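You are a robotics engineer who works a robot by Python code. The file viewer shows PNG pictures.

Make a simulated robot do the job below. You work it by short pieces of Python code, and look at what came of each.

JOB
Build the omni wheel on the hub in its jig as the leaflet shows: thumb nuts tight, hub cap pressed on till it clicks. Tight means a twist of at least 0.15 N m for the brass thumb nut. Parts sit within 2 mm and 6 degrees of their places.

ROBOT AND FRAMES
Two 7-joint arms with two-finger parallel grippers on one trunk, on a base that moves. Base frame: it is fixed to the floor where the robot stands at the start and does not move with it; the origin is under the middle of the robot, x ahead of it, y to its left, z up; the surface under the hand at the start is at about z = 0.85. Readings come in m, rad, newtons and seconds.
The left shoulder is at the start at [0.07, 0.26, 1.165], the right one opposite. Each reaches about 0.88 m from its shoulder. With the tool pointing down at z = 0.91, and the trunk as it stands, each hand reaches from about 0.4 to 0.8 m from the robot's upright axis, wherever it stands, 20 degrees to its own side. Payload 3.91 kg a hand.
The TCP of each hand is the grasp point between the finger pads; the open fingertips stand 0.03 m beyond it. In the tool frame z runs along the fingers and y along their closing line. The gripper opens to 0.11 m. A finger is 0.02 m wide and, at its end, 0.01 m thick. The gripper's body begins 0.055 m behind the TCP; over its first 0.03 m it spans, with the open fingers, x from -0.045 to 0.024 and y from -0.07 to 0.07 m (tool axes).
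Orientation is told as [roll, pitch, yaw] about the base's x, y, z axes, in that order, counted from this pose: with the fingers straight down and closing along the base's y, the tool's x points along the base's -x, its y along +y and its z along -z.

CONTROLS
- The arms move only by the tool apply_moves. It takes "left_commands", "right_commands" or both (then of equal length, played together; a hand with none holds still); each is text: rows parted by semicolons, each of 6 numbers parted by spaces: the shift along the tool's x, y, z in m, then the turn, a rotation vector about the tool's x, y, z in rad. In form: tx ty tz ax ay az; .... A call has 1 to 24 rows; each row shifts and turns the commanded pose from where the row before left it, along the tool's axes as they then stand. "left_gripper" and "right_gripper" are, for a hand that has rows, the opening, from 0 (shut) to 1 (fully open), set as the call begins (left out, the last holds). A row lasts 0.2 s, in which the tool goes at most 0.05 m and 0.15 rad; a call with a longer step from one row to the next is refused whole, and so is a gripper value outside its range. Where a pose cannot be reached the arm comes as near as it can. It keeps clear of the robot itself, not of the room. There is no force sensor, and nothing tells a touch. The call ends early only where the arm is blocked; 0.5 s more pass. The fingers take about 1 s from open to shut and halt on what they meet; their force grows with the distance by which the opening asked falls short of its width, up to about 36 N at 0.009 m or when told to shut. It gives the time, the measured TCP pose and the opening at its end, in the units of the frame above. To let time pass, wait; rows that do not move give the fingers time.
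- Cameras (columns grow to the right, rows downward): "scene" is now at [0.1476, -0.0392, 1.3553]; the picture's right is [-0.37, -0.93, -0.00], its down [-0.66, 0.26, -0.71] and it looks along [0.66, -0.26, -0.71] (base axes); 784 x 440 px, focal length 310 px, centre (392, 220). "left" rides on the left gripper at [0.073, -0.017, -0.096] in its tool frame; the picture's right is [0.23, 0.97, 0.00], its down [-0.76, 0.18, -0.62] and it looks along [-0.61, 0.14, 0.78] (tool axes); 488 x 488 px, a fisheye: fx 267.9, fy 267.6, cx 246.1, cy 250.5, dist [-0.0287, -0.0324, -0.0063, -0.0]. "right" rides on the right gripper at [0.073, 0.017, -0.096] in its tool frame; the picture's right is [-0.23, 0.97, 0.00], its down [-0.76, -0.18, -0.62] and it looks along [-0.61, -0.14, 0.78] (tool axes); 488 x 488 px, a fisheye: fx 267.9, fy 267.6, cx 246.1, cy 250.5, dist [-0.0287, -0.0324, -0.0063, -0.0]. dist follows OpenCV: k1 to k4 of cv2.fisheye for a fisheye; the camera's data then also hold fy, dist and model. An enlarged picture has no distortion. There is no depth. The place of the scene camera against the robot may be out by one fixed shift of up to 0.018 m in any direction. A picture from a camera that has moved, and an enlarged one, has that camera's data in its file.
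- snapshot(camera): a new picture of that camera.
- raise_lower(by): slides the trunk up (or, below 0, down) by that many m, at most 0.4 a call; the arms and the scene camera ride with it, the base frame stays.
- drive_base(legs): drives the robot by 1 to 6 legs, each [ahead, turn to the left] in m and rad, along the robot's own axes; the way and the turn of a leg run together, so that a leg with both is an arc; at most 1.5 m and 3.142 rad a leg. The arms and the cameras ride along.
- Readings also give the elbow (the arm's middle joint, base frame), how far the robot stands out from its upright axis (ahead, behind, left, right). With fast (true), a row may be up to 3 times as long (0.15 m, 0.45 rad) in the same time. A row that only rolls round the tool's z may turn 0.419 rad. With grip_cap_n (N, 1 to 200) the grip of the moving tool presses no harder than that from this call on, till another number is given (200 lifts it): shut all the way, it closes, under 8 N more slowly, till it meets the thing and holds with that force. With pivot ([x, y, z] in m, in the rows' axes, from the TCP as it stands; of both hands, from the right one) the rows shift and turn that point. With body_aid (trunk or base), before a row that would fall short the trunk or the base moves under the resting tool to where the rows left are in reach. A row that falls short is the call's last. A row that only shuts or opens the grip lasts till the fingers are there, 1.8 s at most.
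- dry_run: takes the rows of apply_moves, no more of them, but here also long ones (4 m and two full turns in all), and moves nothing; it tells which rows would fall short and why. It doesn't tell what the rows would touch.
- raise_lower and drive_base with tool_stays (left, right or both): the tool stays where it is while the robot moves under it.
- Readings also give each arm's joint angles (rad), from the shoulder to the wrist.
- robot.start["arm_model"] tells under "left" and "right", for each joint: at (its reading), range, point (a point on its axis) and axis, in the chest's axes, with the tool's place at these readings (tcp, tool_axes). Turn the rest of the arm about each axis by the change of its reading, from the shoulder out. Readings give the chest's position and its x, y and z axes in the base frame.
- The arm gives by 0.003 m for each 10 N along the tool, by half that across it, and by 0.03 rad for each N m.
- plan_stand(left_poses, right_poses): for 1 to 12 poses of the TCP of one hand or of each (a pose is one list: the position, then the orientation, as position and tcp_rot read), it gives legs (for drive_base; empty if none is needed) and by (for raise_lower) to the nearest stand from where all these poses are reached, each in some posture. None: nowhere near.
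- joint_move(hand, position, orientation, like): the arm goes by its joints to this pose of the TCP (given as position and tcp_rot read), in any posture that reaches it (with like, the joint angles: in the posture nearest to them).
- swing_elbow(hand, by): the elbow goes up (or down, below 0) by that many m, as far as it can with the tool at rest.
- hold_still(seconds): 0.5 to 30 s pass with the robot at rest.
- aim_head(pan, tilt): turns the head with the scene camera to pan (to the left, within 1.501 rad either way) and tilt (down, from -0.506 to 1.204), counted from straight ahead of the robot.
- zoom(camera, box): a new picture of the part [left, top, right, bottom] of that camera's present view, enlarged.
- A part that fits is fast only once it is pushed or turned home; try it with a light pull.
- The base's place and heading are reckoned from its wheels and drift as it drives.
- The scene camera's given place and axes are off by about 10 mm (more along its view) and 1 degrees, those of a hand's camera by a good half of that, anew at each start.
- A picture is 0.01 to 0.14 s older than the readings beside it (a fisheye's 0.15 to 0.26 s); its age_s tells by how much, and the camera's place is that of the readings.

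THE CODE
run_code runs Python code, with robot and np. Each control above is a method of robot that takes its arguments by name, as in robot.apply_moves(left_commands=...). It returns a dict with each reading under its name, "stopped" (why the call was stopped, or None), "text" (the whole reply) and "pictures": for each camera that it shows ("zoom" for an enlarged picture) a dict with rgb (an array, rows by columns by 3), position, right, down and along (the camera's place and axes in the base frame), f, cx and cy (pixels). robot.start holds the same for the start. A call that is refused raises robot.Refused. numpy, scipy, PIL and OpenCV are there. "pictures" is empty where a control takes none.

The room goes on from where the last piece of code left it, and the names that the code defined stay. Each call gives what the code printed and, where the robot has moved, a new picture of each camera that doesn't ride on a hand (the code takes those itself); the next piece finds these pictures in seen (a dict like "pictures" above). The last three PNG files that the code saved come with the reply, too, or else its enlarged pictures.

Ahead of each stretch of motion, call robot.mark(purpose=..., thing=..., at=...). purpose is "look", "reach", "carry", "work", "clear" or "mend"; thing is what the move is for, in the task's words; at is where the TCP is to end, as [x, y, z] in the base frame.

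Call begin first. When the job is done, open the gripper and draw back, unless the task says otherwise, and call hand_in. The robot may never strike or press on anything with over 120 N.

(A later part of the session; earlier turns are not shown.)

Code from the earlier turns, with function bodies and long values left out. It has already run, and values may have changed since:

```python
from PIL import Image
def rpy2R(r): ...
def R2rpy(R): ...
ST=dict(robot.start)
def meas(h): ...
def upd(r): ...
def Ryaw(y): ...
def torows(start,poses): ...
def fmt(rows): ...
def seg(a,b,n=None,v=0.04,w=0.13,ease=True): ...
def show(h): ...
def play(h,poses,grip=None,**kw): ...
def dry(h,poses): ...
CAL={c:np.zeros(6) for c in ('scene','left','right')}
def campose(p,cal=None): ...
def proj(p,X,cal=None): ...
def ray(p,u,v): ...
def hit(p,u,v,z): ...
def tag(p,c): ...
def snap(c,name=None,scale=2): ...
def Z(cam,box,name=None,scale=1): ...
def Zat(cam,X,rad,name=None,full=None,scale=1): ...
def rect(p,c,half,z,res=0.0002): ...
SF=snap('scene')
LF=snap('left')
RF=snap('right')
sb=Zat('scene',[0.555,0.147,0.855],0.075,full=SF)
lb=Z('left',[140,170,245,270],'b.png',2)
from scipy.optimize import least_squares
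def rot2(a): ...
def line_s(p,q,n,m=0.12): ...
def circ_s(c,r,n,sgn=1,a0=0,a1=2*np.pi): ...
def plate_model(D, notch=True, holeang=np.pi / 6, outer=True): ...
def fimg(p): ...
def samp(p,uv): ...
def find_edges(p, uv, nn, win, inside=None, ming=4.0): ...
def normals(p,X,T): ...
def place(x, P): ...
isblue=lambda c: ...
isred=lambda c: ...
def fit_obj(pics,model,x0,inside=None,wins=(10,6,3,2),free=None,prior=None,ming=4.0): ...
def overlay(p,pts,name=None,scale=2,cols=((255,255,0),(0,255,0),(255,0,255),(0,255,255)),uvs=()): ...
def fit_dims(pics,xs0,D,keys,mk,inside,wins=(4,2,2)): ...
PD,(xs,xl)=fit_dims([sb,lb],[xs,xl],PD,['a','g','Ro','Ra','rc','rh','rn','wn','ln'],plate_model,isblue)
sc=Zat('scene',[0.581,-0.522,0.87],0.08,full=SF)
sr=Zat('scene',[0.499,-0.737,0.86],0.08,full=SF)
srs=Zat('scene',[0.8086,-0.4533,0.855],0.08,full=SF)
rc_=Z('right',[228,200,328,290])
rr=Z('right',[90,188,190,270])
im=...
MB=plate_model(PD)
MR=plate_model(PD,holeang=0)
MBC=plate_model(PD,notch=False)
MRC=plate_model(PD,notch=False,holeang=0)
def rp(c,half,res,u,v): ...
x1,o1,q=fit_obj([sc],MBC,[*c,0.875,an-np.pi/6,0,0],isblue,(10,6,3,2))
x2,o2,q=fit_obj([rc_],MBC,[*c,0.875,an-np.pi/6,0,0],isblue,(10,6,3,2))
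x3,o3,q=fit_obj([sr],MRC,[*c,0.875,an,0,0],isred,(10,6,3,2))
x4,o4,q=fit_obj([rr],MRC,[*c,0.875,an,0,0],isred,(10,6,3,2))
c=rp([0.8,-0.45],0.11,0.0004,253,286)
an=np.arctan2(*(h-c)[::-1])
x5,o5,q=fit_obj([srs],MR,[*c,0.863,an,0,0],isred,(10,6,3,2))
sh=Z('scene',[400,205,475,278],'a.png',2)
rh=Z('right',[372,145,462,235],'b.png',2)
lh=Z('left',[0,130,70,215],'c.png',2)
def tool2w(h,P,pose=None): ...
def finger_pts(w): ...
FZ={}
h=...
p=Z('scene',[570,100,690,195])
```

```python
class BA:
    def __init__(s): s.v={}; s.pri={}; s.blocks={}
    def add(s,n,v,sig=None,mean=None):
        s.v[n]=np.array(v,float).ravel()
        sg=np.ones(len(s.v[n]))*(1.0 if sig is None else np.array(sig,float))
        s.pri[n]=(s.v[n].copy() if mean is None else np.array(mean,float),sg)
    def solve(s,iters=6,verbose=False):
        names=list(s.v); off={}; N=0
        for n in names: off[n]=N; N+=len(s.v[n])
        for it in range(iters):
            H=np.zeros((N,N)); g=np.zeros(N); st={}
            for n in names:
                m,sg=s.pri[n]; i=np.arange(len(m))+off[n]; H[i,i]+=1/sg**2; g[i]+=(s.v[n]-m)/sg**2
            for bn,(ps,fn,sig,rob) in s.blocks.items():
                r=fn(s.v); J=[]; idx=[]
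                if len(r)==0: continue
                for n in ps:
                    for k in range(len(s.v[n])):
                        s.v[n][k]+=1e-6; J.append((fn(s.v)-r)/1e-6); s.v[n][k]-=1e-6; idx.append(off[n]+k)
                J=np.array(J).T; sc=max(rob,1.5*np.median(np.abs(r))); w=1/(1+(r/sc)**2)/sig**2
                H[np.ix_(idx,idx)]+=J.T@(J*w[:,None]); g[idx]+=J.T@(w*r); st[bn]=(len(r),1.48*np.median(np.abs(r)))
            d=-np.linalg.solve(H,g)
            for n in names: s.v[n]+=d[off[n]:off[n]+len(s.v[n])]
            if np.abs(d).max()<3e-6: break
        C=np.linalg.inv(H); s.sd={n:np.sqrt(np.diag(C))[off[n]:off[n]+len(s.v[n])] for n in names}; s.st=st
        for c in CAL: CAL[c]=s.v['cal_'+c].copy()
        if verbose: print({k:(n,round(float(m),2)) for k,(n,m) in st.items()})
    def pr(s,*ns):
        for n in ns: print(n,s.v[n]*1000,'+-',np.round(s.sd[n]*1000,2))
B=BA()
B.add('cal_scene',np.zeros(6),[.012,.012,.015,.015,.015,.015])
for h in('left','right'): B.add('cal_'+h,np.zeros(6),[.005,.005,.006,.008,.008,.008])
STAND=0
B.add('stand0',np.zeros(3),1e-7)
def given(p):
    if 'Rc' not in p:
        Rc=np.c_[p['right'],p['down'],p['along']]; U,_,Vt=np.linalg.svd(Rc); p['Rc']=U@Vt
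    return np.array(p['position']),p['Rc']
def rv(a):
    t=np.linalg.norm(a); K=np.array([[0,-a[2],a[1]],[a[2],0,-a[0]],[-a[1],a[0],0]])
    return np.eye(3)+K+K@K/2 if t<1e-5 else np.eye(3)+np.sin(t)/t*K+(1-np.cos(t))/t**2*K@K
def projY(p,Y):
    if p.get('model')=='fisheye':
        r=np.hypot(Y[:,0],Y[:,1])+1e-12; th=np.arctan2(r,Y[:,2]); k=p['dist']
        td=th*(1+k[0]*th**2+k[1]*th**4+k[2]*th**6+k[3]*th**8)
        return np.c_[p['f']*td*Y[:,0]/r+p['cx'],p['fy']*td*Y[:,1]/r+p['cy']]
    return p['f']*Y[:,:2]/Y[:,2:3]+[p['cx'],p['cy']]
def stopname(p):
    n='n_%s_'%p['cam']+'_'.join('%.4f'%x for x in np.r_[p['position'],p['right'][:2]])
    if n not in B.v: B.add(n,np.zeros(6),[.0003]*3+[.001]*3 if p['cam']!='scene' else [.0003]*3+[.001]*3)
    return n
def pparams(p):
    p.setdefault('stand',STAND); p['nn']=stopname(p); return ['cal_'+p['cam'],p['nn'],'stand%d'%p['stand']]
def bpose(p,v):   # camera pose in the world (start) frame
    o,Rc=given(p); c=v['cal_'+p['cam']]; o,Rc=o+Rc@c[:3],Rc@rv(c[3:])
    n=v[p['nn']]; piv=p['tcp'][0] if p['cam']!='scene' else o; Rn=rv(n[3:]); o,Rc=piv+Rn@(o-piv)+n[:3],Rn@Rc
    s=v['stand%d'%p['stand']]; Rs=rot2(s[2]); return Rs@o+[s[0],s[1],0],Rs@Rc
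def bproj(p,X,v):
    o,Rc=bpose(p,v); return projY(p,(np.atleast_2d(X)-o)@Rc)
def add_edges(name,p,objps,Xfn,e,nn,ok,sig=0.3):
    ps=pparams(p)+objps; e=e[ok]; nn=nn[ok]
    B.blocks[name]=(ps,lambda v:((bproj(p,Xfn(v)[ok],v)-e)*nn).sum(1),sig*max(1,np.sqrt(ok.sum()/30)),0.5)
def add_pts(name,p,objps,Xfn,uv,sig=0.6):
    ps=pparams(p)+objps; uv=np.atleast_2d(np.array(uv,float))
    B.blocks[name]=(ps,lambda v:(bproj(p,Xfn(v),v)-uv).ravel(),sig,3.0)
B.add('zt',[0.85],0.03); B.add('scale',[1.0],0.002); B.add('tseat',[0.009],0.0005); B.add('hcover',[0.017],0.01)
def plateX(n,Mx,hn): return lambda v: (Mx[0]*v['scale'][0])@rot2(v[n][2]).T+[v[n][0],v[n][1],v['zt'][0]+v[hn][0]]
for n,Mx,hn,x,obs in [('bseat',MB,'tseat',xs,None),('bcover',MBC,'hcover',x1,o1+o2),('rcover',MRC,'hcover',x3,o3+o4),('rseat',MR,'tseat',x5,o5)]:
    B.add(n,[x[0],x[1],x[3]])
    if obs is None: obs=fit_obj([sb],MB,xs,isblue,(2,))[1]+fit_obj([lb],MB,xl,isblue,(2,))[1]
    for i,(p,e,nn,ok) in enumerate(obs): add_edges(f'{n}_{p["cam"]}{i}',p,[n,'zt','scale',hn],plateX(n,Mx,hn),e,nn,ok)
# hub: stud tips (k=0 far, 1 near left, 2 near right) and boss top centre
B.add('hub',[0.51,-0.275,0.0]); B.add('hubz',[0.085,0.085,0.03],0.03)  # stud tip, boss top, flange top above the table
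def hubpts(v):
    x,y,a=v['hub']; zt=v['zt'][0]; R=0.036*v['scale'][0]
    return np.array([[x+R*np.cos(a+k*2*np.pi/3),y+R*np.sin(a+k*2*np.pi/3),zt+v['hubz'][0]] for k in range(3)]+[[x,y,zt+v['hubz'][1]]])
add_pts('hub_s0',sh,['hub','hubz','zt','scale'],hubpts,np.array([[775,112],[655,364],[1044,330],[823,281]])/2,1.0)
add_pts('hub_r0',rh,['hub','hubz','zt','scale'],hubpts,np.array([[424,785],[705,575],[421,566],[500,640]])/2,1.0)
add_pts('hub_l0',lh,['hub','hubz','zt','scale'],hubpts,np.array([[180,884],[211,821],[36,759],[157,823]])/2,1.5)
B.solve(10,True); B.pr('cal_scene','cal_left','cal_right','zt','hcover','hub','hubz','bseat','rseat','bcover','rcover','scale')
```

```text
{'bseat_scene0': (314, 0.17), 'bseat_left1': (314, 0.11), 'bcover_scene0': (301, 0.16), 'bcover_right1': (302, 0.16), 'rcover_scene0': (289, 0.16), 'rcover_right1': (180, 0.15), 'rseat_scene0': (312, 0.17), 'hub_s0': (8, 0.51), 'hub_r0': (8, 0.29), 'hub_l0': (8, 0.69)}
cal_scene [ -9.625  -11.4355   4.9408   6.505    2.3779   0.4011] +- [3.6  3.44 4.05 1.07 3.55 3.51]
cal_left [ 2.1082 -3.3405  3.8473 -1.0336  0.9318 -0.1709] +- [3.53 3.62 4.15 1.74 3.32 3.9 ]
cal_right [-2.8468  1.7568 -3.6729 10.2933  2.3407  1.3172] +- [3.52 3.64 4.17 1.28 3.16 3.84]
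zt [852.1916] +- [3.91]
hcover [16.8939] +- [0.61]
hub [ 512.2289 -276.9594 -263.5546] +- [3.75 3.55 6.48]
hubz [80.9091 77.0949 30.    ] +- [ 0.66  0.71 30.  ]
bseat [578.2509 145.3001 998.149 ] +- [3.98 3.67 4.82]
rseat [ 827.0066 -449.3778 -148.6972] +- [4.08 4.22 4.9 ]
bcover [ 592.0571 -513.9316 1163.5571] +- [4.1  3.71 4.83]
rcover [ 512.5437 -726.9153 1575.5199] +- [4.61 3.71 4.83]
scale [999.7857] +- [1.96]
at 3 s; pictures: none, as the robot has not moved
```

```python
B.add('fing',[0.03,0.01,0.0,0.0],[0.0005,0.0007,0.0003,0.0005])  # tip z, half width, centre x, pad offset
def fing_model(v,w,s,near=False):
    zt,hw,cx,dy=v['fing']; y=s*(w/2+dy)
    L=[line_s([cx+hw,y,zt],[cx-hw,y,zt],12,0.12),line_s([cx-hw,y,zt],[cx-hw,y,zt-0.04],16,0.06)]
    if near: L.append(line_s([cx+hw,y,zt],[cx+hw,y,zt-0.04],16,0.06))
    return np.vstack([l[0] for l in L]),np.vstack([l[1] for l in L])
def own_proj(p,P,v):  # tool-frame points in the hand's own camera
    return proj(p,tool2w(None,P,p['tcp']),v['cal_'+p['cam']])
FC={('right',-1):[[680,210],[784,415]],('right',1):[[400,305],[391,516]],('left',-1):[[676,350],[681,562]],('left',1):[[487,255],[362,463]]}
for (h,s),uv in FC.items():
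    p=FZ[h,s]
    B.blocks[f'fing_{h}{s}']=(['cal_'+h,'fing'],(lambda v,p=p,s=s,uv=np.array(uv)/2:(own_proj(p,[[v['fing'][2]+v['fing'][1],s*(0.055+v['fing'][3]),v['fing'][0]],[v['fing'][2]-v['fing'][1],s*(0.055+v['fing'][3]),v['fing'][0]]],v)-uv).ravel()),2.0,3.0)
B.solve(10,True); B.pr('cal_scene','cal_left','cal_right','zt','fing')
def add_fing(name,p,s,w,win=5):
    P,T=fing_model(B.v,w,s); X=tool2w(None,P,p['tcp']); uv,nn=normals(p,X,T@p['tcp'][1].T)
    e,ok=find_edges(p,uv,nn,win,None,6.0)
    B.blocks[name]=(['cal_'+p['cam'],'fing'],lambda v:((own_proj(p,fing_model(v,w,s)[0],v)-e)*nn).sum(1)[ok],2.0,0.7); return e[ok]
E={}
for it in range(2):
    for (h,s) in FC: E[h,s]=add_fing(f'fing_{h}{s}',FZ[h,s],s,0.11)
    B.solve(10,True)
B.pr('cal_scene','cal_left','cal_right','zt','fing','hub','hubz','scale')
for h in('right','left'):
    Image.fromarray(np.hstack([overlay(FZ[h,s],[tool2w(h,fing_model(B.v,0.11,s,True)[0])],uvs=[E[h,s]]) for s in(-1,1)])).save(h+'.png')
_=overlay(FZ['sr'],[tool2w('right',finger_pts(0.11))],'c.png')
```

```text
{'bseat_scene0': (314, 0.17), 'bseat_left1': (314, 0.12), 'bcover_scene0': (301, 0.16), 'bcover_right1': (302, 0.17), 'rcover_scene0': (289, 0.17), 'rcover_right1': (180, 0.14), 'rseat_scene0': (312, 0.18), 'hub_s0': (8, 0.46), 'hub_r0': (8, 0.3), 'hub_l0': (8, 0.88), 'fing_right-1': (4, 0.55), 'fing_right1': (4, 0.76), 'fing_left-1': (4, 1.22), 'fing_left1': (4, 1.1)}
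cal_scene [ -6.0934 -12.479    9.5106   6.549    2.7163   0.9478] +- [0.63 0.75 1.21 1.07 1.18 1.19]
cal_left [-3.1596 -3.5468  6.5763 -0.9238  0.885   1.0628] +- [0.3  0.5  1.28 1.64 1.59 1.28]
cal_right [-7.3609  2.7116  0.6851 10.19    1.7717  2.0664] +- [0.28 0.5  1.31 1.26 1.31 1.16]
zt [849.4179] +- [1.43]
fing [29.9623  9.4689  0.0137  0.2446] +- [0.5  0.15 0.3  0.47]
{'bseat_scene0': (314, 0.17), 'bseat_left1': (314, 0.12), 'bcover_scene0': (301, 0.16), 'bcover_right1': (302, 0.17), 'rcover_scene0': (289, 0.17), 'rcover_right1': (180, 0.14), 'rseat_scene0': (312, 0.17), 'hub_s0': (8, 0.43), 'hub_r0': (8, 0.29), 'hub_l0': (8, 0.92), 'fing_right-1': (28, 0.28), 'fing_right1': (28, 0.24), 'fing_left-1': (28, 0.39), 'fing_left1': (22, 0.49)}
{'bseat_scene0': (314, 0.17), 'bseat_left1': (314, 0.12), 'bcover_scene0': (301, 0.16), 'bcover_right1': (302, 0.17), 'rcover_scene0': (289, 0.17), 'rcover_right1': (180, 0.14), 'rseat_scene0': (312, 0.17), 'hub_s0': (8, 0.43), 'hub_r0': (8, 0.29), 'hub_l0': (8, 0.92), 'fing_right-1': (28, 0.22), 'fing_right1': (28, 0.24), 'fing_left-1': (28, 0.46), 'fing_left1': (22, 0.48)}
cal_scene [ -6.1839 -12.5723   9.5697   6.5883   2.5689   0.9326] +- [0.67 0.85 1.31 1.07 1.14 1.16]
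cal_left [-3.3112 -3.325   6.4624 -0.9157  1.5994  1.4869] +- [0.29 0.69 1.34 1.58 1.49 1.06]
cal_right [-7.2647  2.9037  0.9296 10.2611  1.8256  2.2816] +- [0.28 0.69 1.38 1.23 1.3  0.94]
zt [849.4666] +- [1.42]
fing [29.9637  9.9179  0.0151  0.2263] +- [0.5  0.69 0.3  0.47]
hub [ 515.1243 -282.0751 -264.2374] +- [1.1  0.35 4.45]
hubz [80.6741 76.8568 30.    ] +- [ 0.62  0.68 30.  ]
scale [1000.6444] +- [0.88]
at 3 s; pictures: right.png, left.png, c.png
```

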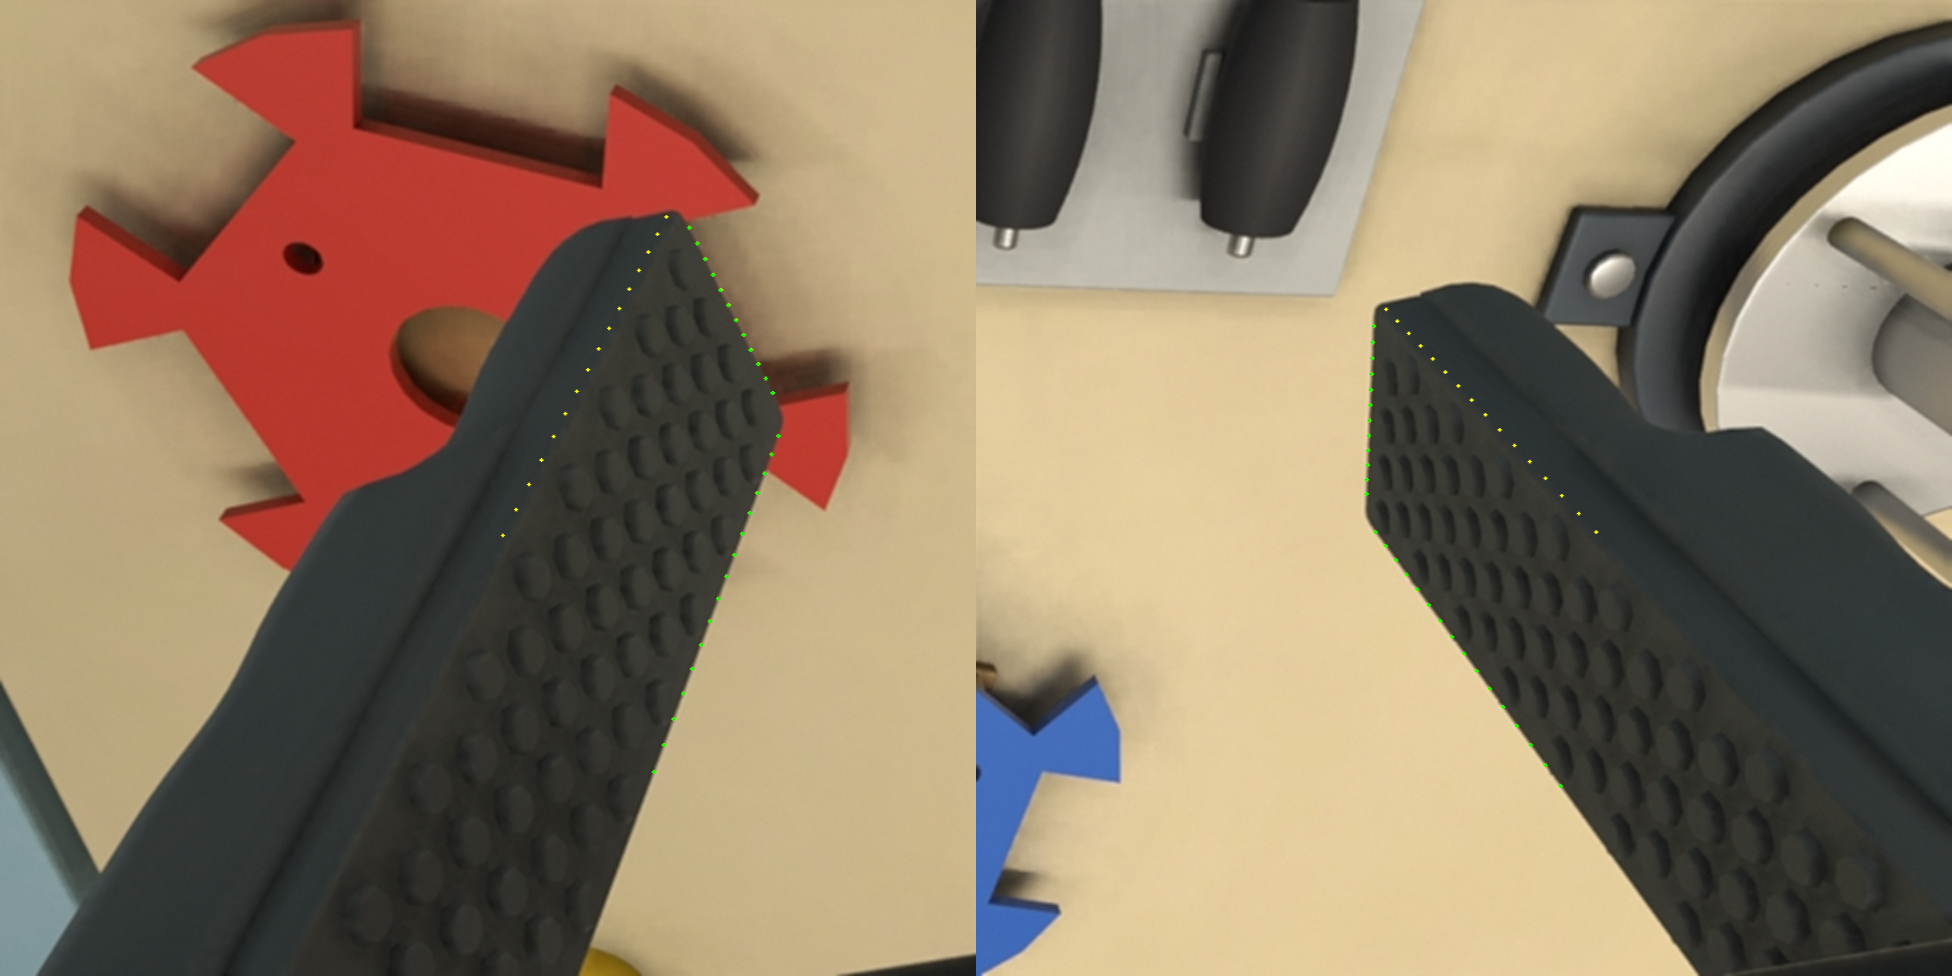

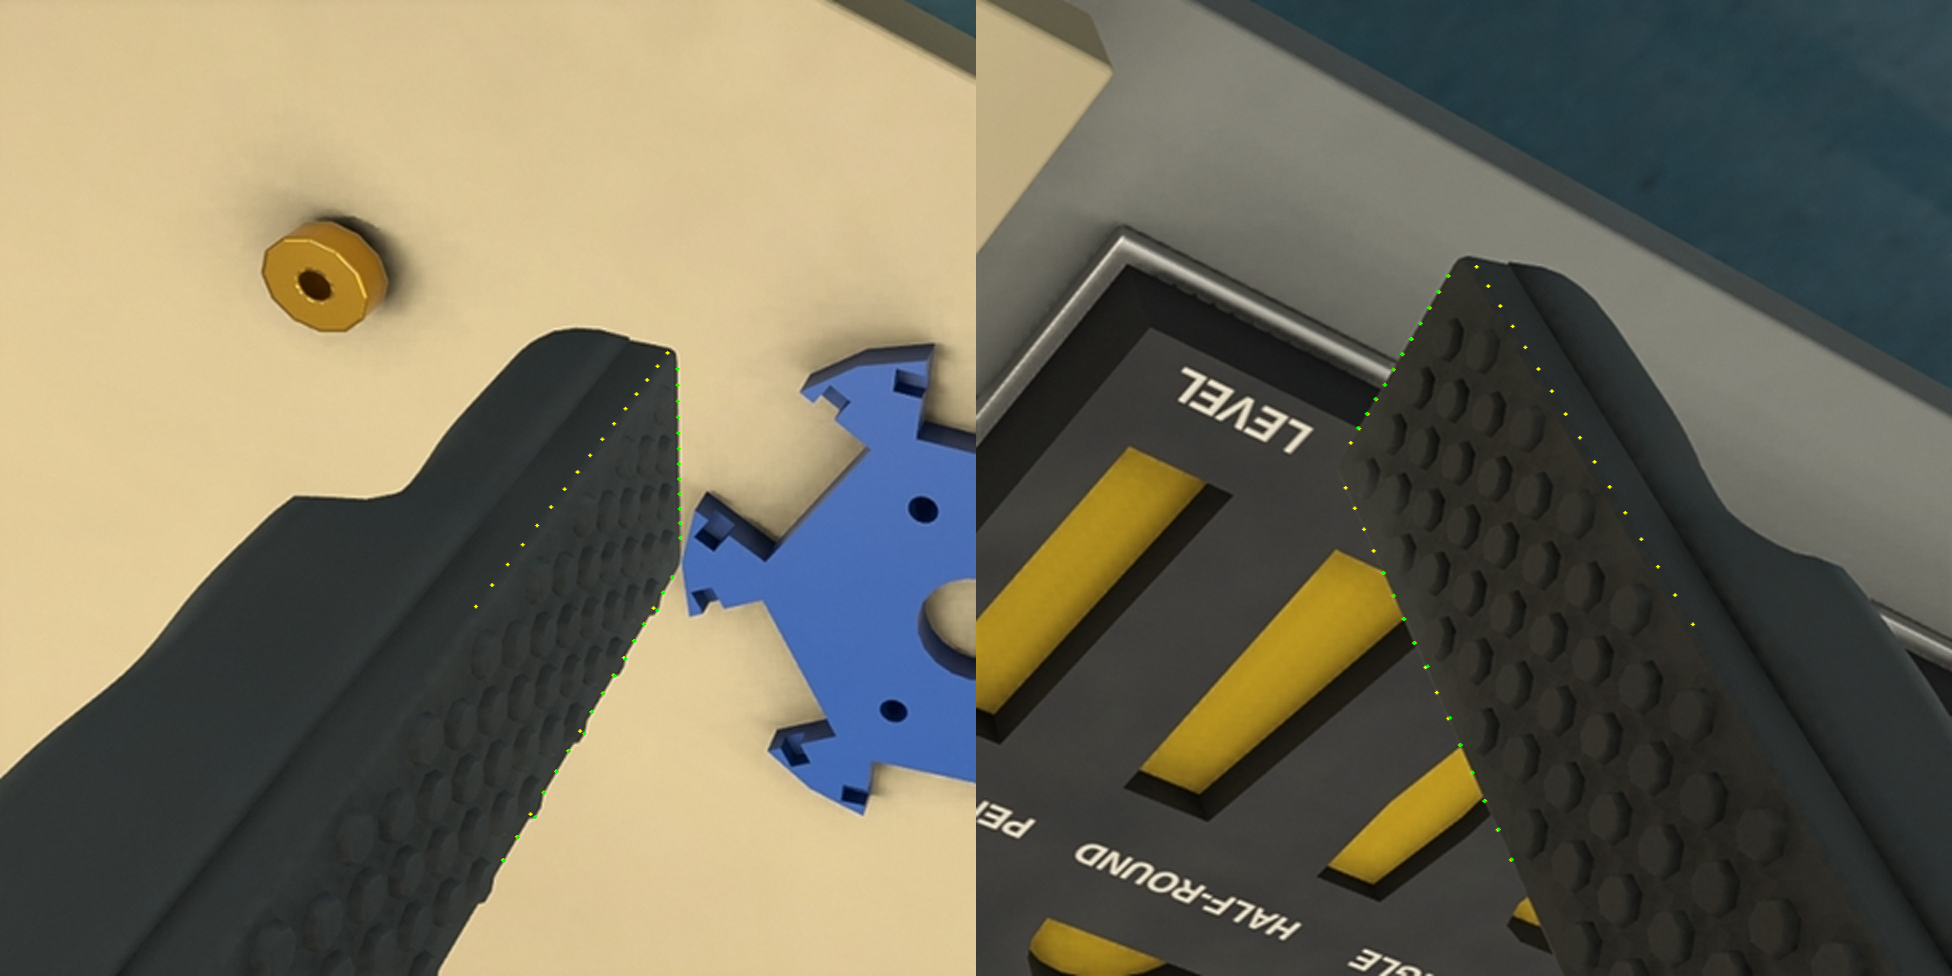

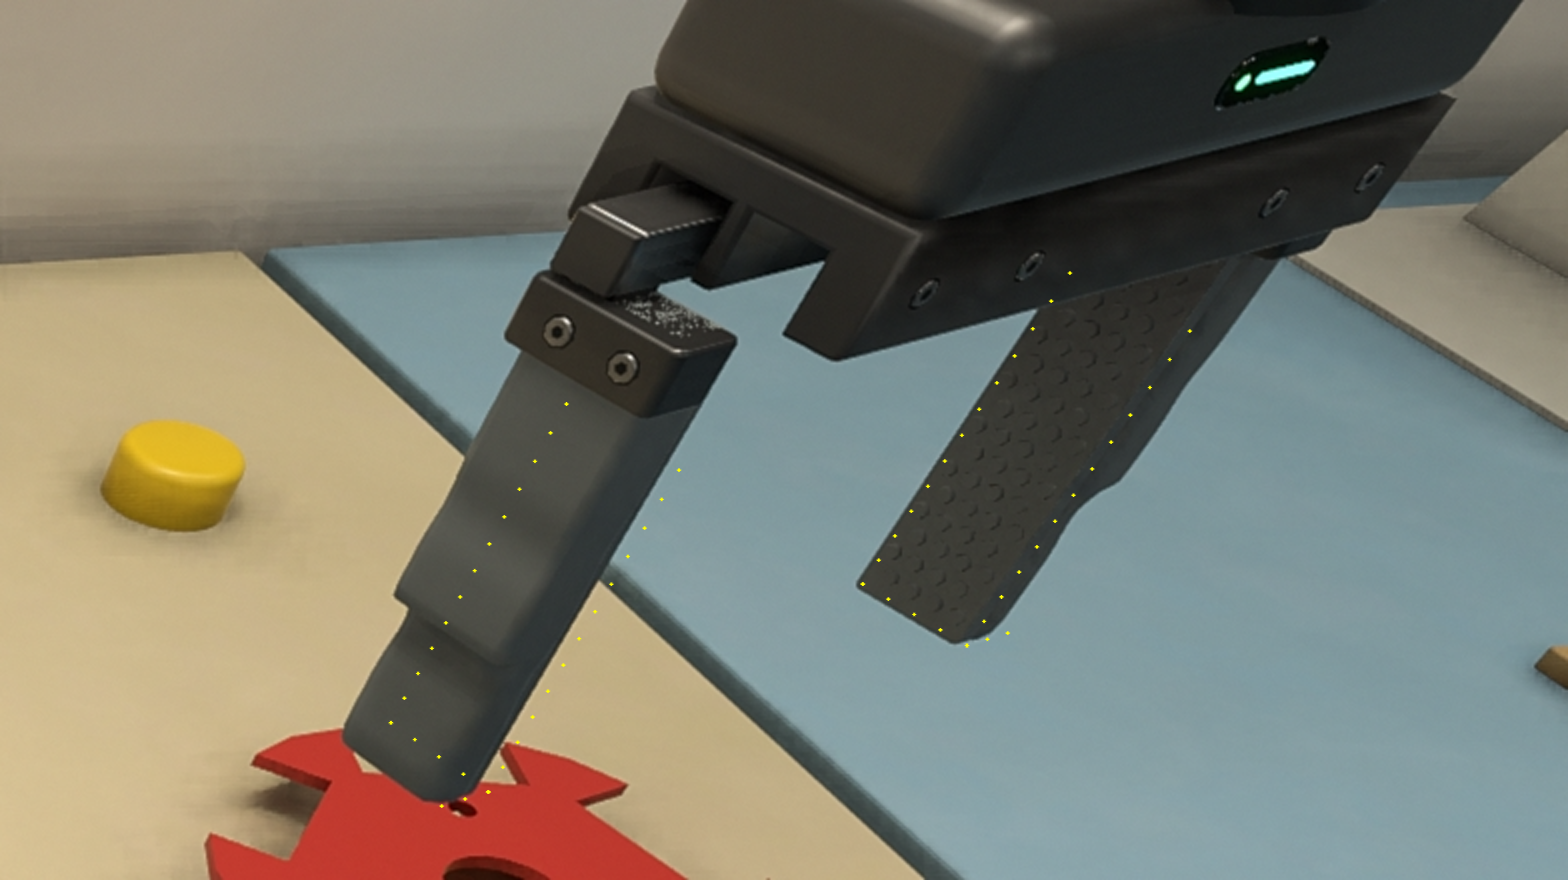

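```python
p=FZ['sr']; rp_=meas('right'); nR=stopname(RF)
def fingW(v,s,w,pose,nname):
    P=fing_model(v,w,s)[0]; n=v[nname]; return pose[0]+n[:3]+(P@pose[1].T)@rv(n[3:]).T
for it in range(2):
    P,T=fing_model(B.v,0.11,-1); uv,nn=normals(p,tool2w('right',P),T@rp_[1].T); e,ok=find_edges(p,uv,nn,5,None,6.0)
    add_edges('fing_scene',p,['fing',nR],lambda v:fingW(v,-1,0.11,rp_,nR),e,nn,ok,0.7); B.solve(10,True)
B.pr('cal_scene','cal_left','cal_right','zt','fing','hub','hubz','scale')
# hub shape: circles and cylinder silhouettes
def cyl_sil(o,c,r,z0,z1,n):
    d=np.array([c[0]-o[0],c[1]-o[1]]); L=np.linalg.norm(d); d/=L; s=r/L; out=[]
    for sg in(1,-1):
        nrm=-d*s+sg*np.sqrt(1-s*s)*np.array([-d[1],d[0]]); q=np.array(c[:2])+r*nrm
        out.append(line_s([*q,z0],[*q,z1],n,0.0))
    return np.vstack([a[0] for a in out]),np.vstack([a[1] for a in out])
HD=dict(zf=0.029,rf=0.045,zb=0.077,rbt=0.0135,rb=0.015,zs=0.081,rs=0.003,rst=0.002,tf=0.006)
def hub_model(D,x,o,zt=None,zlow=None):
    zt=B.v['zt'][0] if zt is None else zt; c=np.array(x[:2]); L=[]
    lo=D['zf']+0.004 if zlow is None else zlow
    if zlow is None: L.append(circ_s([*c,zt+D['zf']],D['rf'],60))
    L.append(circ_s([*c,zt+D['zb']],D['rbt'],24)); L.append(cyl_sil(o,c,D['rb'],zt+lo,zt+D['zb']-0.004,10))
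    for k in range(3):
        a=x[2]+k*2*np.pi/3; q=c+0.036*np.array([np.cos(a),np.sin(a)])
        L.append(cyl_sil(o,q,D['rs'],zt+lo,zt+D['zs']-0.003,10)); L.append(circ_s([*q,zt+D['zs']],D['rst'],8))
    return np.vstack([a[0] for a in L]),np.vstack([a[1] for a in L])
hx=B.v['hub'].copy(); keys=['zf','rf','zb','rbt','rb','zs','rs','rst']
for win in(8,4,2,2):
    obs=[]
    for p in(sh,rh,lh):
        o=campose(p)[0]; X,T=hub_model(HD,hx,o); uv,nn=normals(p,X,T); e,ok=find_edges(p,uv,nn,win*p['f']/1900+1,None,3.0); obs.append((p,o,e,nn,ok))
    def res(y):
        D=dict(HD); D.update(zip(keys,y[3:])); return np.concatenate([((proj(p,hub_model(D,y[:3],o)[0])-e)*nn).sum(1)[ok] for p,o,e,nn,ok in obs])
    s=least_squares(res,np.r_[hx,[HD[k] for k in keys]],loss='cauchy',f_scale=0.5,x_scale=0.001); hx=s.x[:3]; HD.update(zip(keys,s.x[3:]))
print(hx,{k:round(float(v)*1000,2) for k,v in HD.items()},1.48*np.median(np.abs(s.fun)))
overlay(sh,[hub_model(HD,hx,campose(sh)[0])[0]],'a.png'); overlay(rh,[hub_model(HD,hx,campose(rh)[0])[0]],'b.png')
rz=Z('right',[205,55,290,170],'c.png',2)
```

```text
{'bseat_scene0': (314, 0.17), 'bseat_left1': (314, 0.12), 'bcover_scene0': (301, 0.16), 'bcover_right1': (302, 0.22), 'rcover_scene0': (289, 0.19), 'rcover_right1': (180, 0.14), 'rseat_scene0': (312, 0.18), 'hub_s0': (8, 0.31), 'hub_r0': (8, 0.41), 'hub_l0': (8, 1.05), 'fing_right-1': (28, 0.33), 'fing_right1': (28, 0.26), 'fing_left-1': (28, 0.38), 'fing_left1': (22, 0.4), 'fing_scene': (28, 0.09)}
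{'bseat_scene0': (314, 0.17), 'bseat_left1': (314, 0.12), 'bcover_scene0': (301, 0.16), 'bcover_right1': (302, 0.23), 'rcover_scene0': (289, 0.18), 'rcover_right1': (180, 0.14), 'rseat_scene0': (312, 0.18), 'hub_s0': (8, 0.31), 'hub_r0': (8, 0.42), 'hub_l0': (8, 1.05), 'fing_right-1': (28, 0.33), 'fing_right1': (28, 0.26), 'fing_left-1': (28, 0.37), 'fing_left1': (22, 0.4), 'fing_scene': (28, 0.07)}
cal_scene [ -5.6723 -12.9441   7.5161   6.7827   2.86     1.4901] +- [0.59 0.76 0.79 1.06 1.13 1.14]
cal_left [-3.2807 -3.2069  4.2916 -1.219   1.3147  1.7192] +- [0.29 0.69 0.71 1.57 1.49 1.04]
cal_right [-7.2458  3.1848 -1.3255 10.956   0.7518  2.8869] +- [0.28 0.68 0.69 1.12 1.23 0.9 ]
zt [851.5792] +- [0.84]
fing [29.993   9.9534  0.0091  1.0758] +- [0.5  0.69 0.3  0.15]
hub [ 513.775  -282.2426 -265.2093] +- [0.87 0.35 4.43]
hubz [80.4402 76.6275 30.    ] +- [ 0.61  0.67 30.  ]
scale [1000.1254] +- [0.82]
[ 0.5141 -0.2827 -0.2664] {'zf': 28.09, 'rf': 44.06, 'zb': 77.05, 'rbt': 13.32, 'rb': 14.97, 'zs': 80.31, 'rs': 2.93, 'rst': 1.93, 'tf': 6.0} 0.37809025696426274
at 3 s; pictures: a.png, b.png, c.png
```

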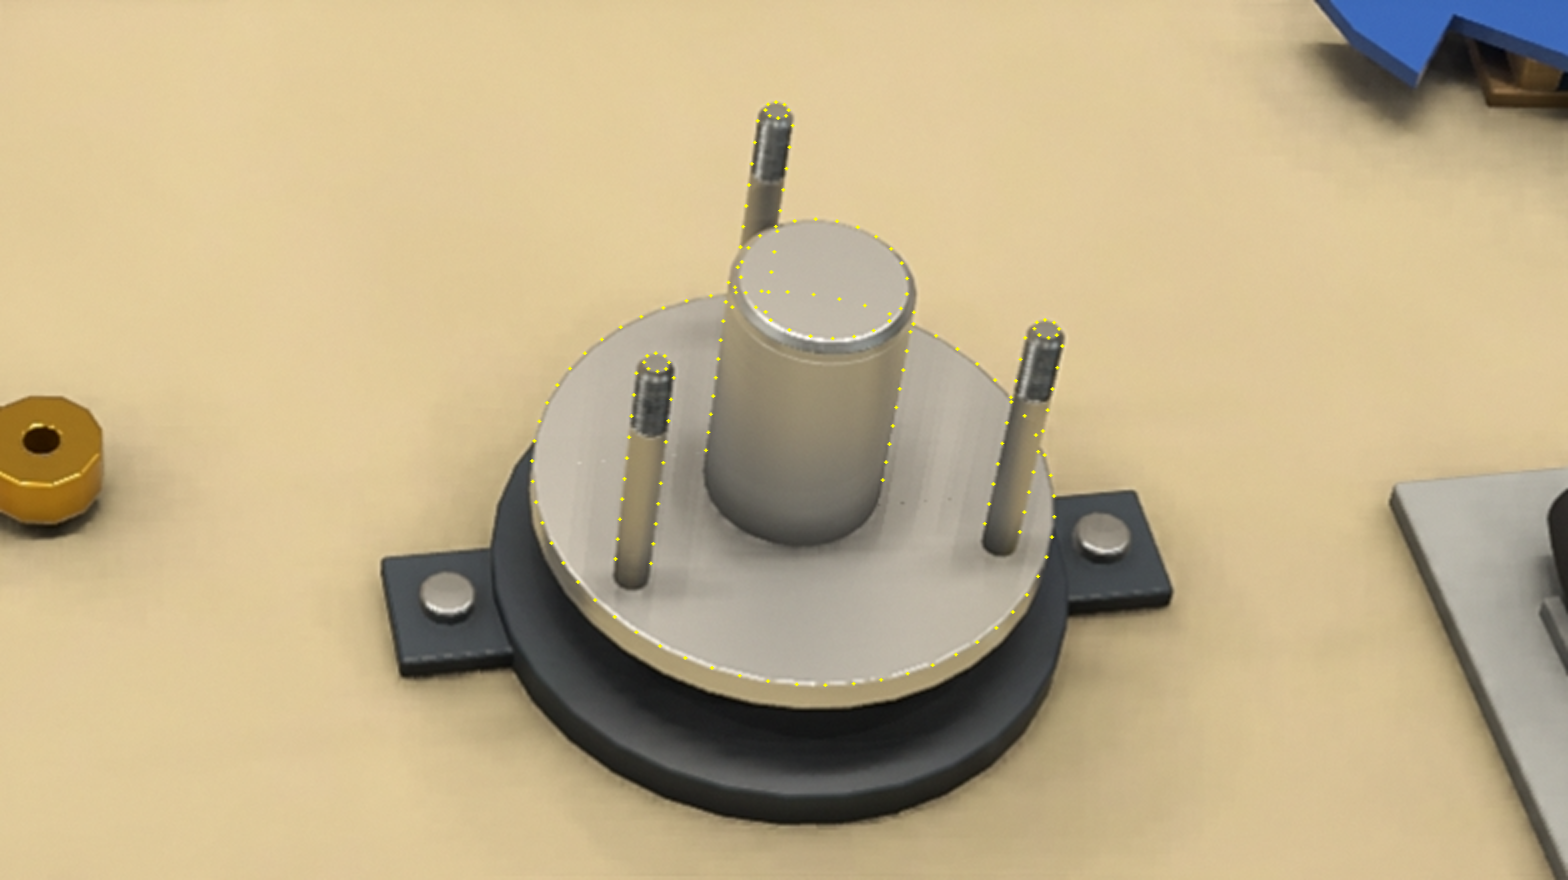

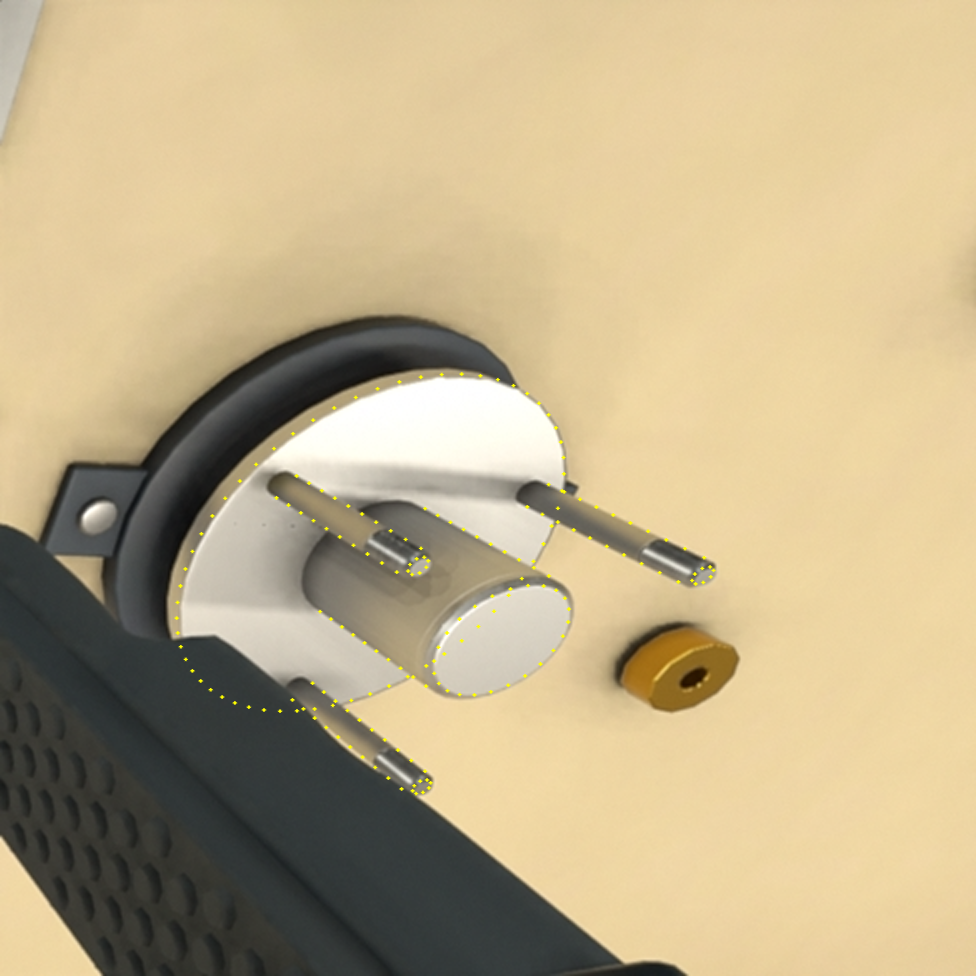

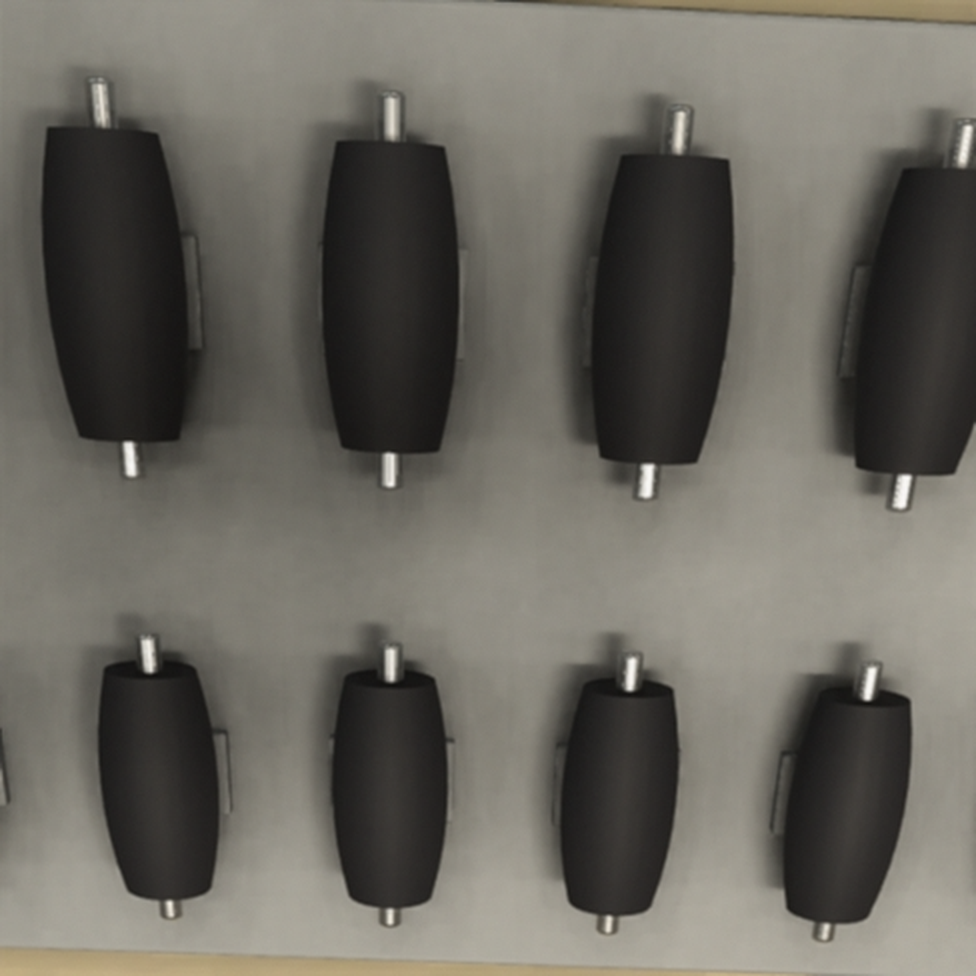

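```python
RD=dict(r0=0.0105,re=0.008,Lh=0.021,rp=0.002,Lp=0.0275)
def roller_model(D,c,ax,o,pins=True,ends=True):
    c=np.array(c,float); ax=np.array(ax,float); ax=ax/np.linalg.norm(ax)
    w=o-c; wa=w@ax; wp=w-wa*ax; dist=np.linalg.norm(wp); e1=wp/dist; e2=np.cross(ax,e1)
    P=[];T=[]; k=(D['r0']-D['re'])/D['Lh']**2
    def sil(s,r,dr):
        cs=np.clip((r+dr*(wa-s))/dist,-0.95,0.95); sn=np.sqrt(1-cs*cs)
        for sg in(1,-1):
            rad=cs[:,None]*e1+sg*sn[:,None]*e2
            P.append(c+s[:,None]*ax+r[:,None]*rad); T.append(sg*(ax+dr[:,None]*rad))
    s=np.linspace(-0.88,0.88,14)*D['Lh']; sil(s,D['r0']-k*s*s,-2*k*s)
    if ends:
        for sg in(1,-1):
            vis=wa*sg>D['Lh']   # end face seen: silhouette is its far rim, else its near rim
            t=np.radians([-65,-50,-35,35,50,65])
            rad=(-1 if vis else 1)*np.cos(t)[:,None]*e1+np.sin(t)[:,None]*e2
            P.append(c+sg*D['Lh']*ax+D['re']*rad); T.append(np.cross(ax,rad)*(1 if vis else -1)*(1))
    if pins:
        for sg in(1,-1):
            s=sg*np.array([D['Lp']-0.0025,D['Lp']-0.0012]); sil(s,np.full(2,D['rp']),np.zeros(2))
            vis=wa*sg>D['Lp']; P.append((c+sg*D['Lp']*ax+(-1 if vis else 1)*D['rp']*e1)[None]); T.append(e2[None])
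    return np.vstack(P),np.vstack(T)
def axv(a,tilt=0): return np.array([np.cos(a)*np.cos(tilt),np.sin(a)*np.cos(tilt),np.sin(tilt)])
zt=B.v['zt'][0]
cen=[(314,173),(388,166),(466,163),(546,166),(623,174),(694,187),(319,288),(389,284),(463,284),(539,287),(611,292),(679,299)]
RL=[]
for u,v in cen:
    c=hit(RF,u/2,v/2,zt+0.014); RL.append(np.r_[c,np.radians(-15)])
RL=np.array(RL)
RP=[(Zat('right',x[:3],0.04,full=RF),Zat('scene',x[:3],0.045,full=SF)) for x in RL]
keys=list(RD)
for win in(10,6,3,2):
    obs=[]
    for i,x in enumerate(RL):
        for p in RP[i]:
            o=campose(p)[0]; X,T=roller_model(RD,x[:3],axv(x[3]),o); uv,nn=normals(p,X,T); e,ok=find_edges(p,uv,nn,win,None,5.0); obs.append((i,p,o,e,nn,ok))
    def res(y):
        D=dict(zip(keys,y[:5])); xs_=y[5:].reshape(-1,4)
        return np.concatenate([((proj(p,roller_model(D,xs_[i,:3],axv(xs_[i,3]),o)[0])-e)*nn).sum(1)[ok] for i,p,o,e,nn,ok in obs])
    s=least_squares(res,np.r_[[RD[k] for k in keys],RL.ravel()],loss='cauchy',f_scale=max(.5,win/4),x_scale=0.001,max_nfev=15); RD=dict(zip(keys,s.x[:5])); RL=s.x[5:].reshape(-1,4)
print({k:round(float(v)*1000,2) for k,v in RD.items()},1.48*np.median(np.abs(s.fun))); print(RL)
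for j,n in enumerate('ab'):
    p=RP[3][j]; overlay(p,[roller_model(RD,RL[3,:3],axv(RL[3,3]),campose(p)[0])[0]],n+'.png')
```

```text
{'r0': 11.91, 're': 8.9, 'Lh': 20.98, 'rp': 2.42, 'Lp': 26.89} 0.3947445622384443
[[ 0.3064 -0.6153  0.8677 -0.266 ]
 [ 0.3189 -0.57    0.8677 -0.2649]
 [ 0.3313 -0.5246  0.8679 -0.2662]
 [ 0.3436 -0.4793  0.8677 -0.267 ]
 [ 0.356  -0.434   0.8679 -0.2665]
 [ 0.3684 -0.3886  0.8679 -0.2671]
 [ 0.3837 -0.6363  0.8677 -0.2647]
 [ 0.3961 -0.5911  0.8676 -0.2669]
 [ 0.4084 -0.5458  0.8675 -0.2648]
 [ 0.4208 -0.5004  0.8678 -0.267 ]
 [ 0.4332 -0.455   0.8679 -0.2658]
 [ 0.4451 -0.4096  0.8679 -0.2645]]
at 3 s; pictures: a.png, b.png
```

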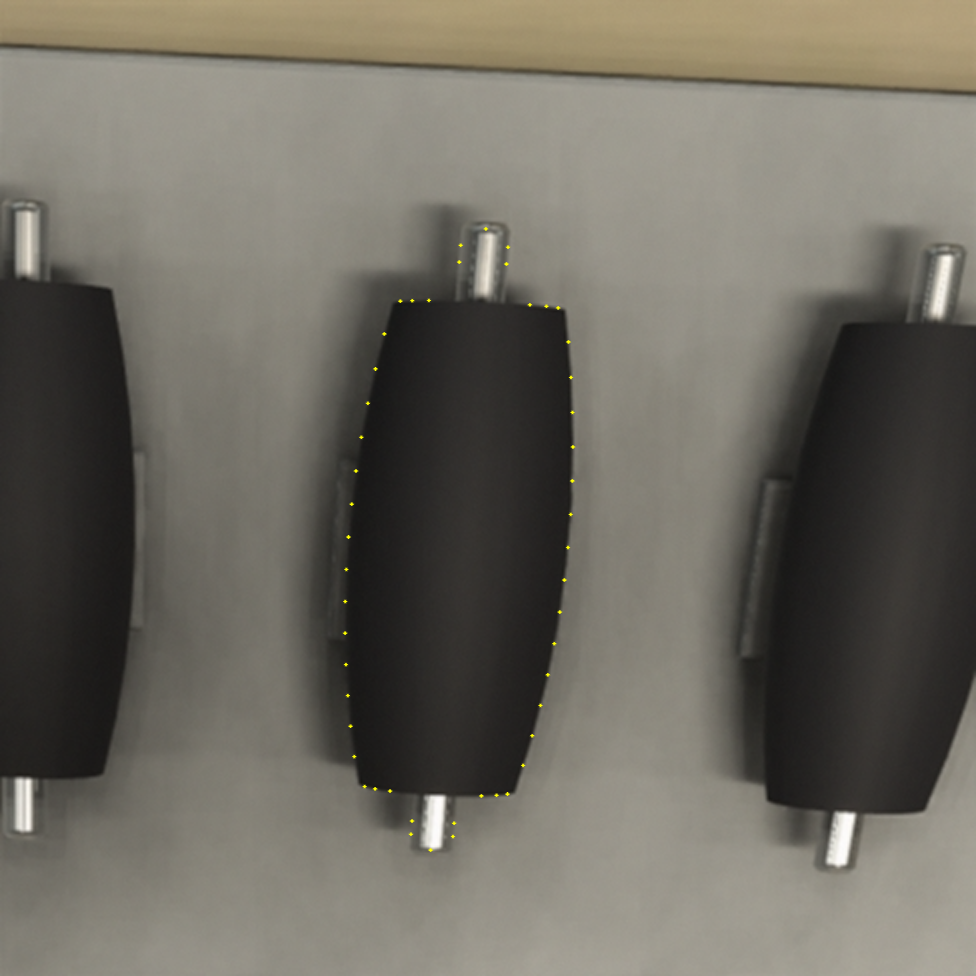

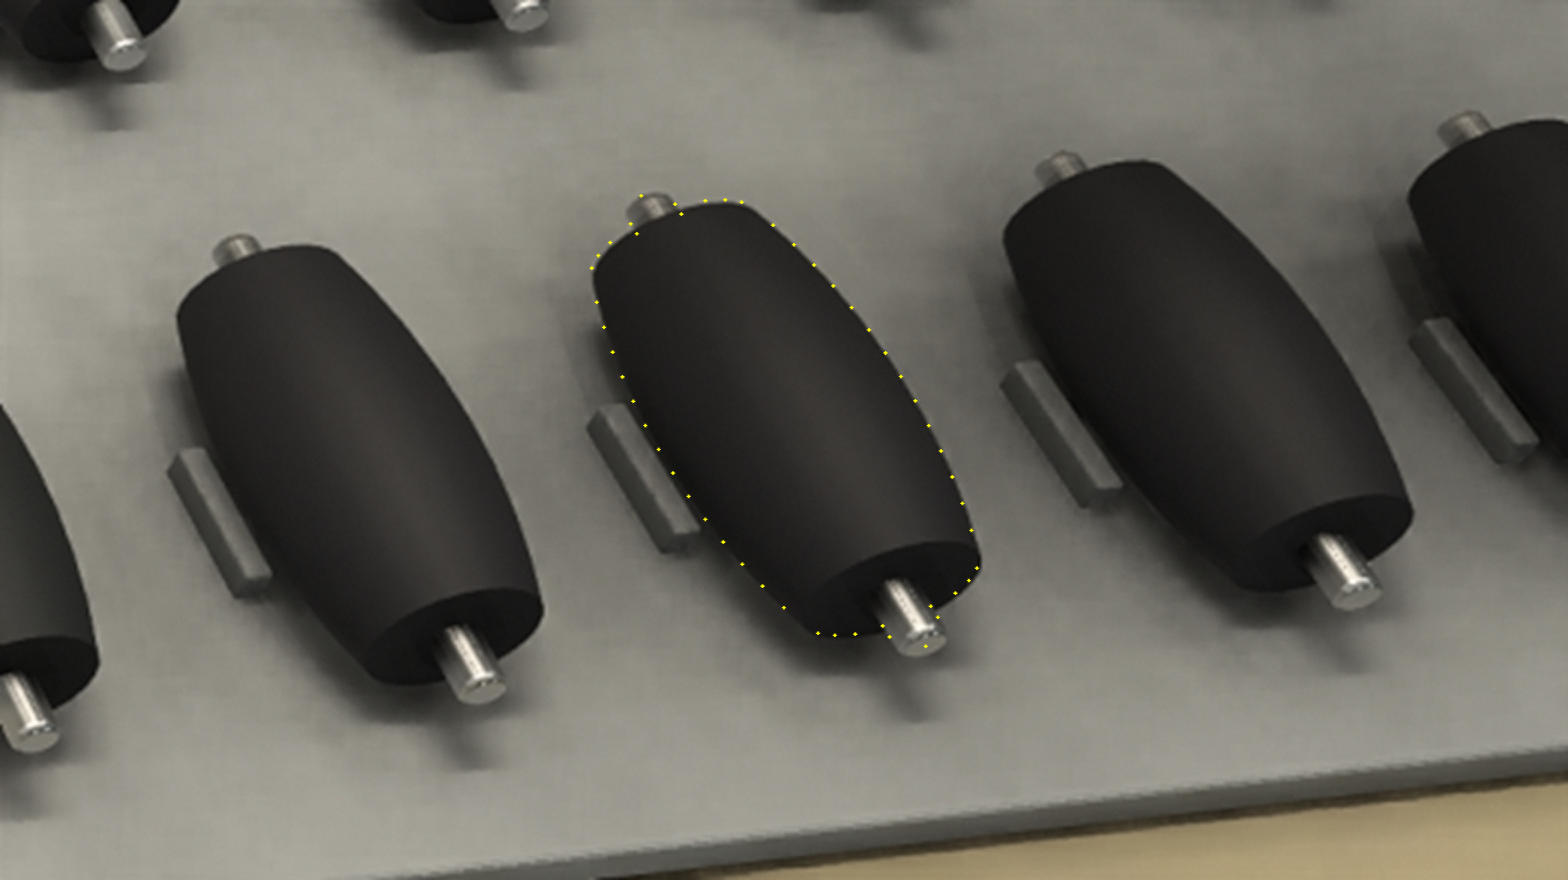

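```python
def vcyl_model(c,r,z0,z1,o,rin=None,n=24,top=True):
    L=[]
    if top: L.append(circ_s([c[0],c[1],z1],r,n))
    a=np.arctan2(o[1]-c[1],o[0]-c[0]); L.append(circ_s([c[0],c[1],z0],r,n//2,1,a-1.3,a+1.3))
    L.append(cyl_sil(o,c,r,z0+0.2*(z1-z0),z1-0.2*(z1-z0),4))
    if rin: L.append(circ_s([c[0],c[1],z1],rin,n//2,-1))
    return np.vstack([a[0] for a in L]),np.vstack([a[1] for a in L])
def gfit(pics,mk,y0,wins=(8,4,2,2),ming=4.0,inside=None,prior=None):
    y=np.array(y0,float)
    for win in wins:
        obs=[]
        for p in pics:
            o=campose(p)[0]; X,T=mk(y,o); uv,nn=normals(p,X,T); e,ok=find_edges(p,uv,nn,win,inside,ming); obs.append((p,o,e,nn,ok))
        def res(y):
            r=[((proj(p,mk(y,o)[0])-e)*nn).sum(1)[ok] for p,o,e,nn,ok in obs]
            if prior is not None: r.append(prior(y))
            return np.concatenate(r)
        s=least_squares(res,y,loss='cauchy',f_scale=max(.5,win/4),x_scale=0.001); y=s.x
    return y,obs,dict(n=len(s.fun),mad=round(float(1.48*np.median(np.abs(s.fun))),2))
ims=[]; NUT=[]
for uv in[(305,289),(366,284),(376,241)]:
    c=hit(SF,*uv,zt+0.01); p1=Zat('scene',c,0.025,full=SF); p2=Zat('left',c,0.025,full=LF)
    mk=lambda y,o: vcyl_model(y[:2],y[2],zt,zt+y[3],o,y[4])
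    y,ob,q=gfit([p1,p2],mk,[c[0],c[1],0.011,0.01,0.003],(14,8,4,3)); print(y,q); NUT.append(y)
    ims.append(np.vstack([overlay(p1,[mk(y,campose(p1)[0])[0]],scale=1)[:,148:636],overlay(p2,[mk(y,campose(p2)[0])[0]],scale=1)]))
Image.fromarray(np.hstack(ims)).save('a.png')
c=hit(SF,509,152,zt+0.01); psp=Zat('scene',c,0.05,full=SF)
mk=lambda y,o: vcyl_model(y[:2],y[2],zt,zt+y[3],o,y[4],48)
ysp,ob,q=gfit([psp],mk,[c[0],c[1],0.044,0.011,0.0155],(14,8,4,3),2.5); print(ysp,q); overlay(psp,[mk(ysp,campose(psp)[0])[0]],'b.png')
c=hit(SF,564,150,zt+0.012); pcap=Zat('scene',c,0.03,full=SF)
mk=lambda y,o: vcyl_model(y[:2],y[2],zt,zt+y[3],o,None,24)
ycap,ob,q=gfit([pcap],mk,[c[0],c[1],0.018,0.018],(14,8,4,3),2.5); print(ycap,q); _=overlay(pcap,[mk(ycap,campose(pcap)[0])[0]],'c.png')
```

```text
[ 0.5216 -0.0096  0.0106  0.0108  0.0034] {'n': 89, 'mad': 0.87}
[ 0.4887 -0.1175  0.0103  0.012   0.0035] {'n': 101, 'mad': 1.51}
[ 0.5847 -0.1722  0.0106  0.0106  0.0034] {'n': 86, 'mad': 1.09}
[ 0.7692 -0.66    0.0441  0.0082  0.0155] {'n': 102, 'mad': 0.28}
[ 0.7139 -0.8121  0.018   0.0189] {'n': 38, 'mad': 0.53}
at 3 s; pictures: a.png, b.png, c.png
```

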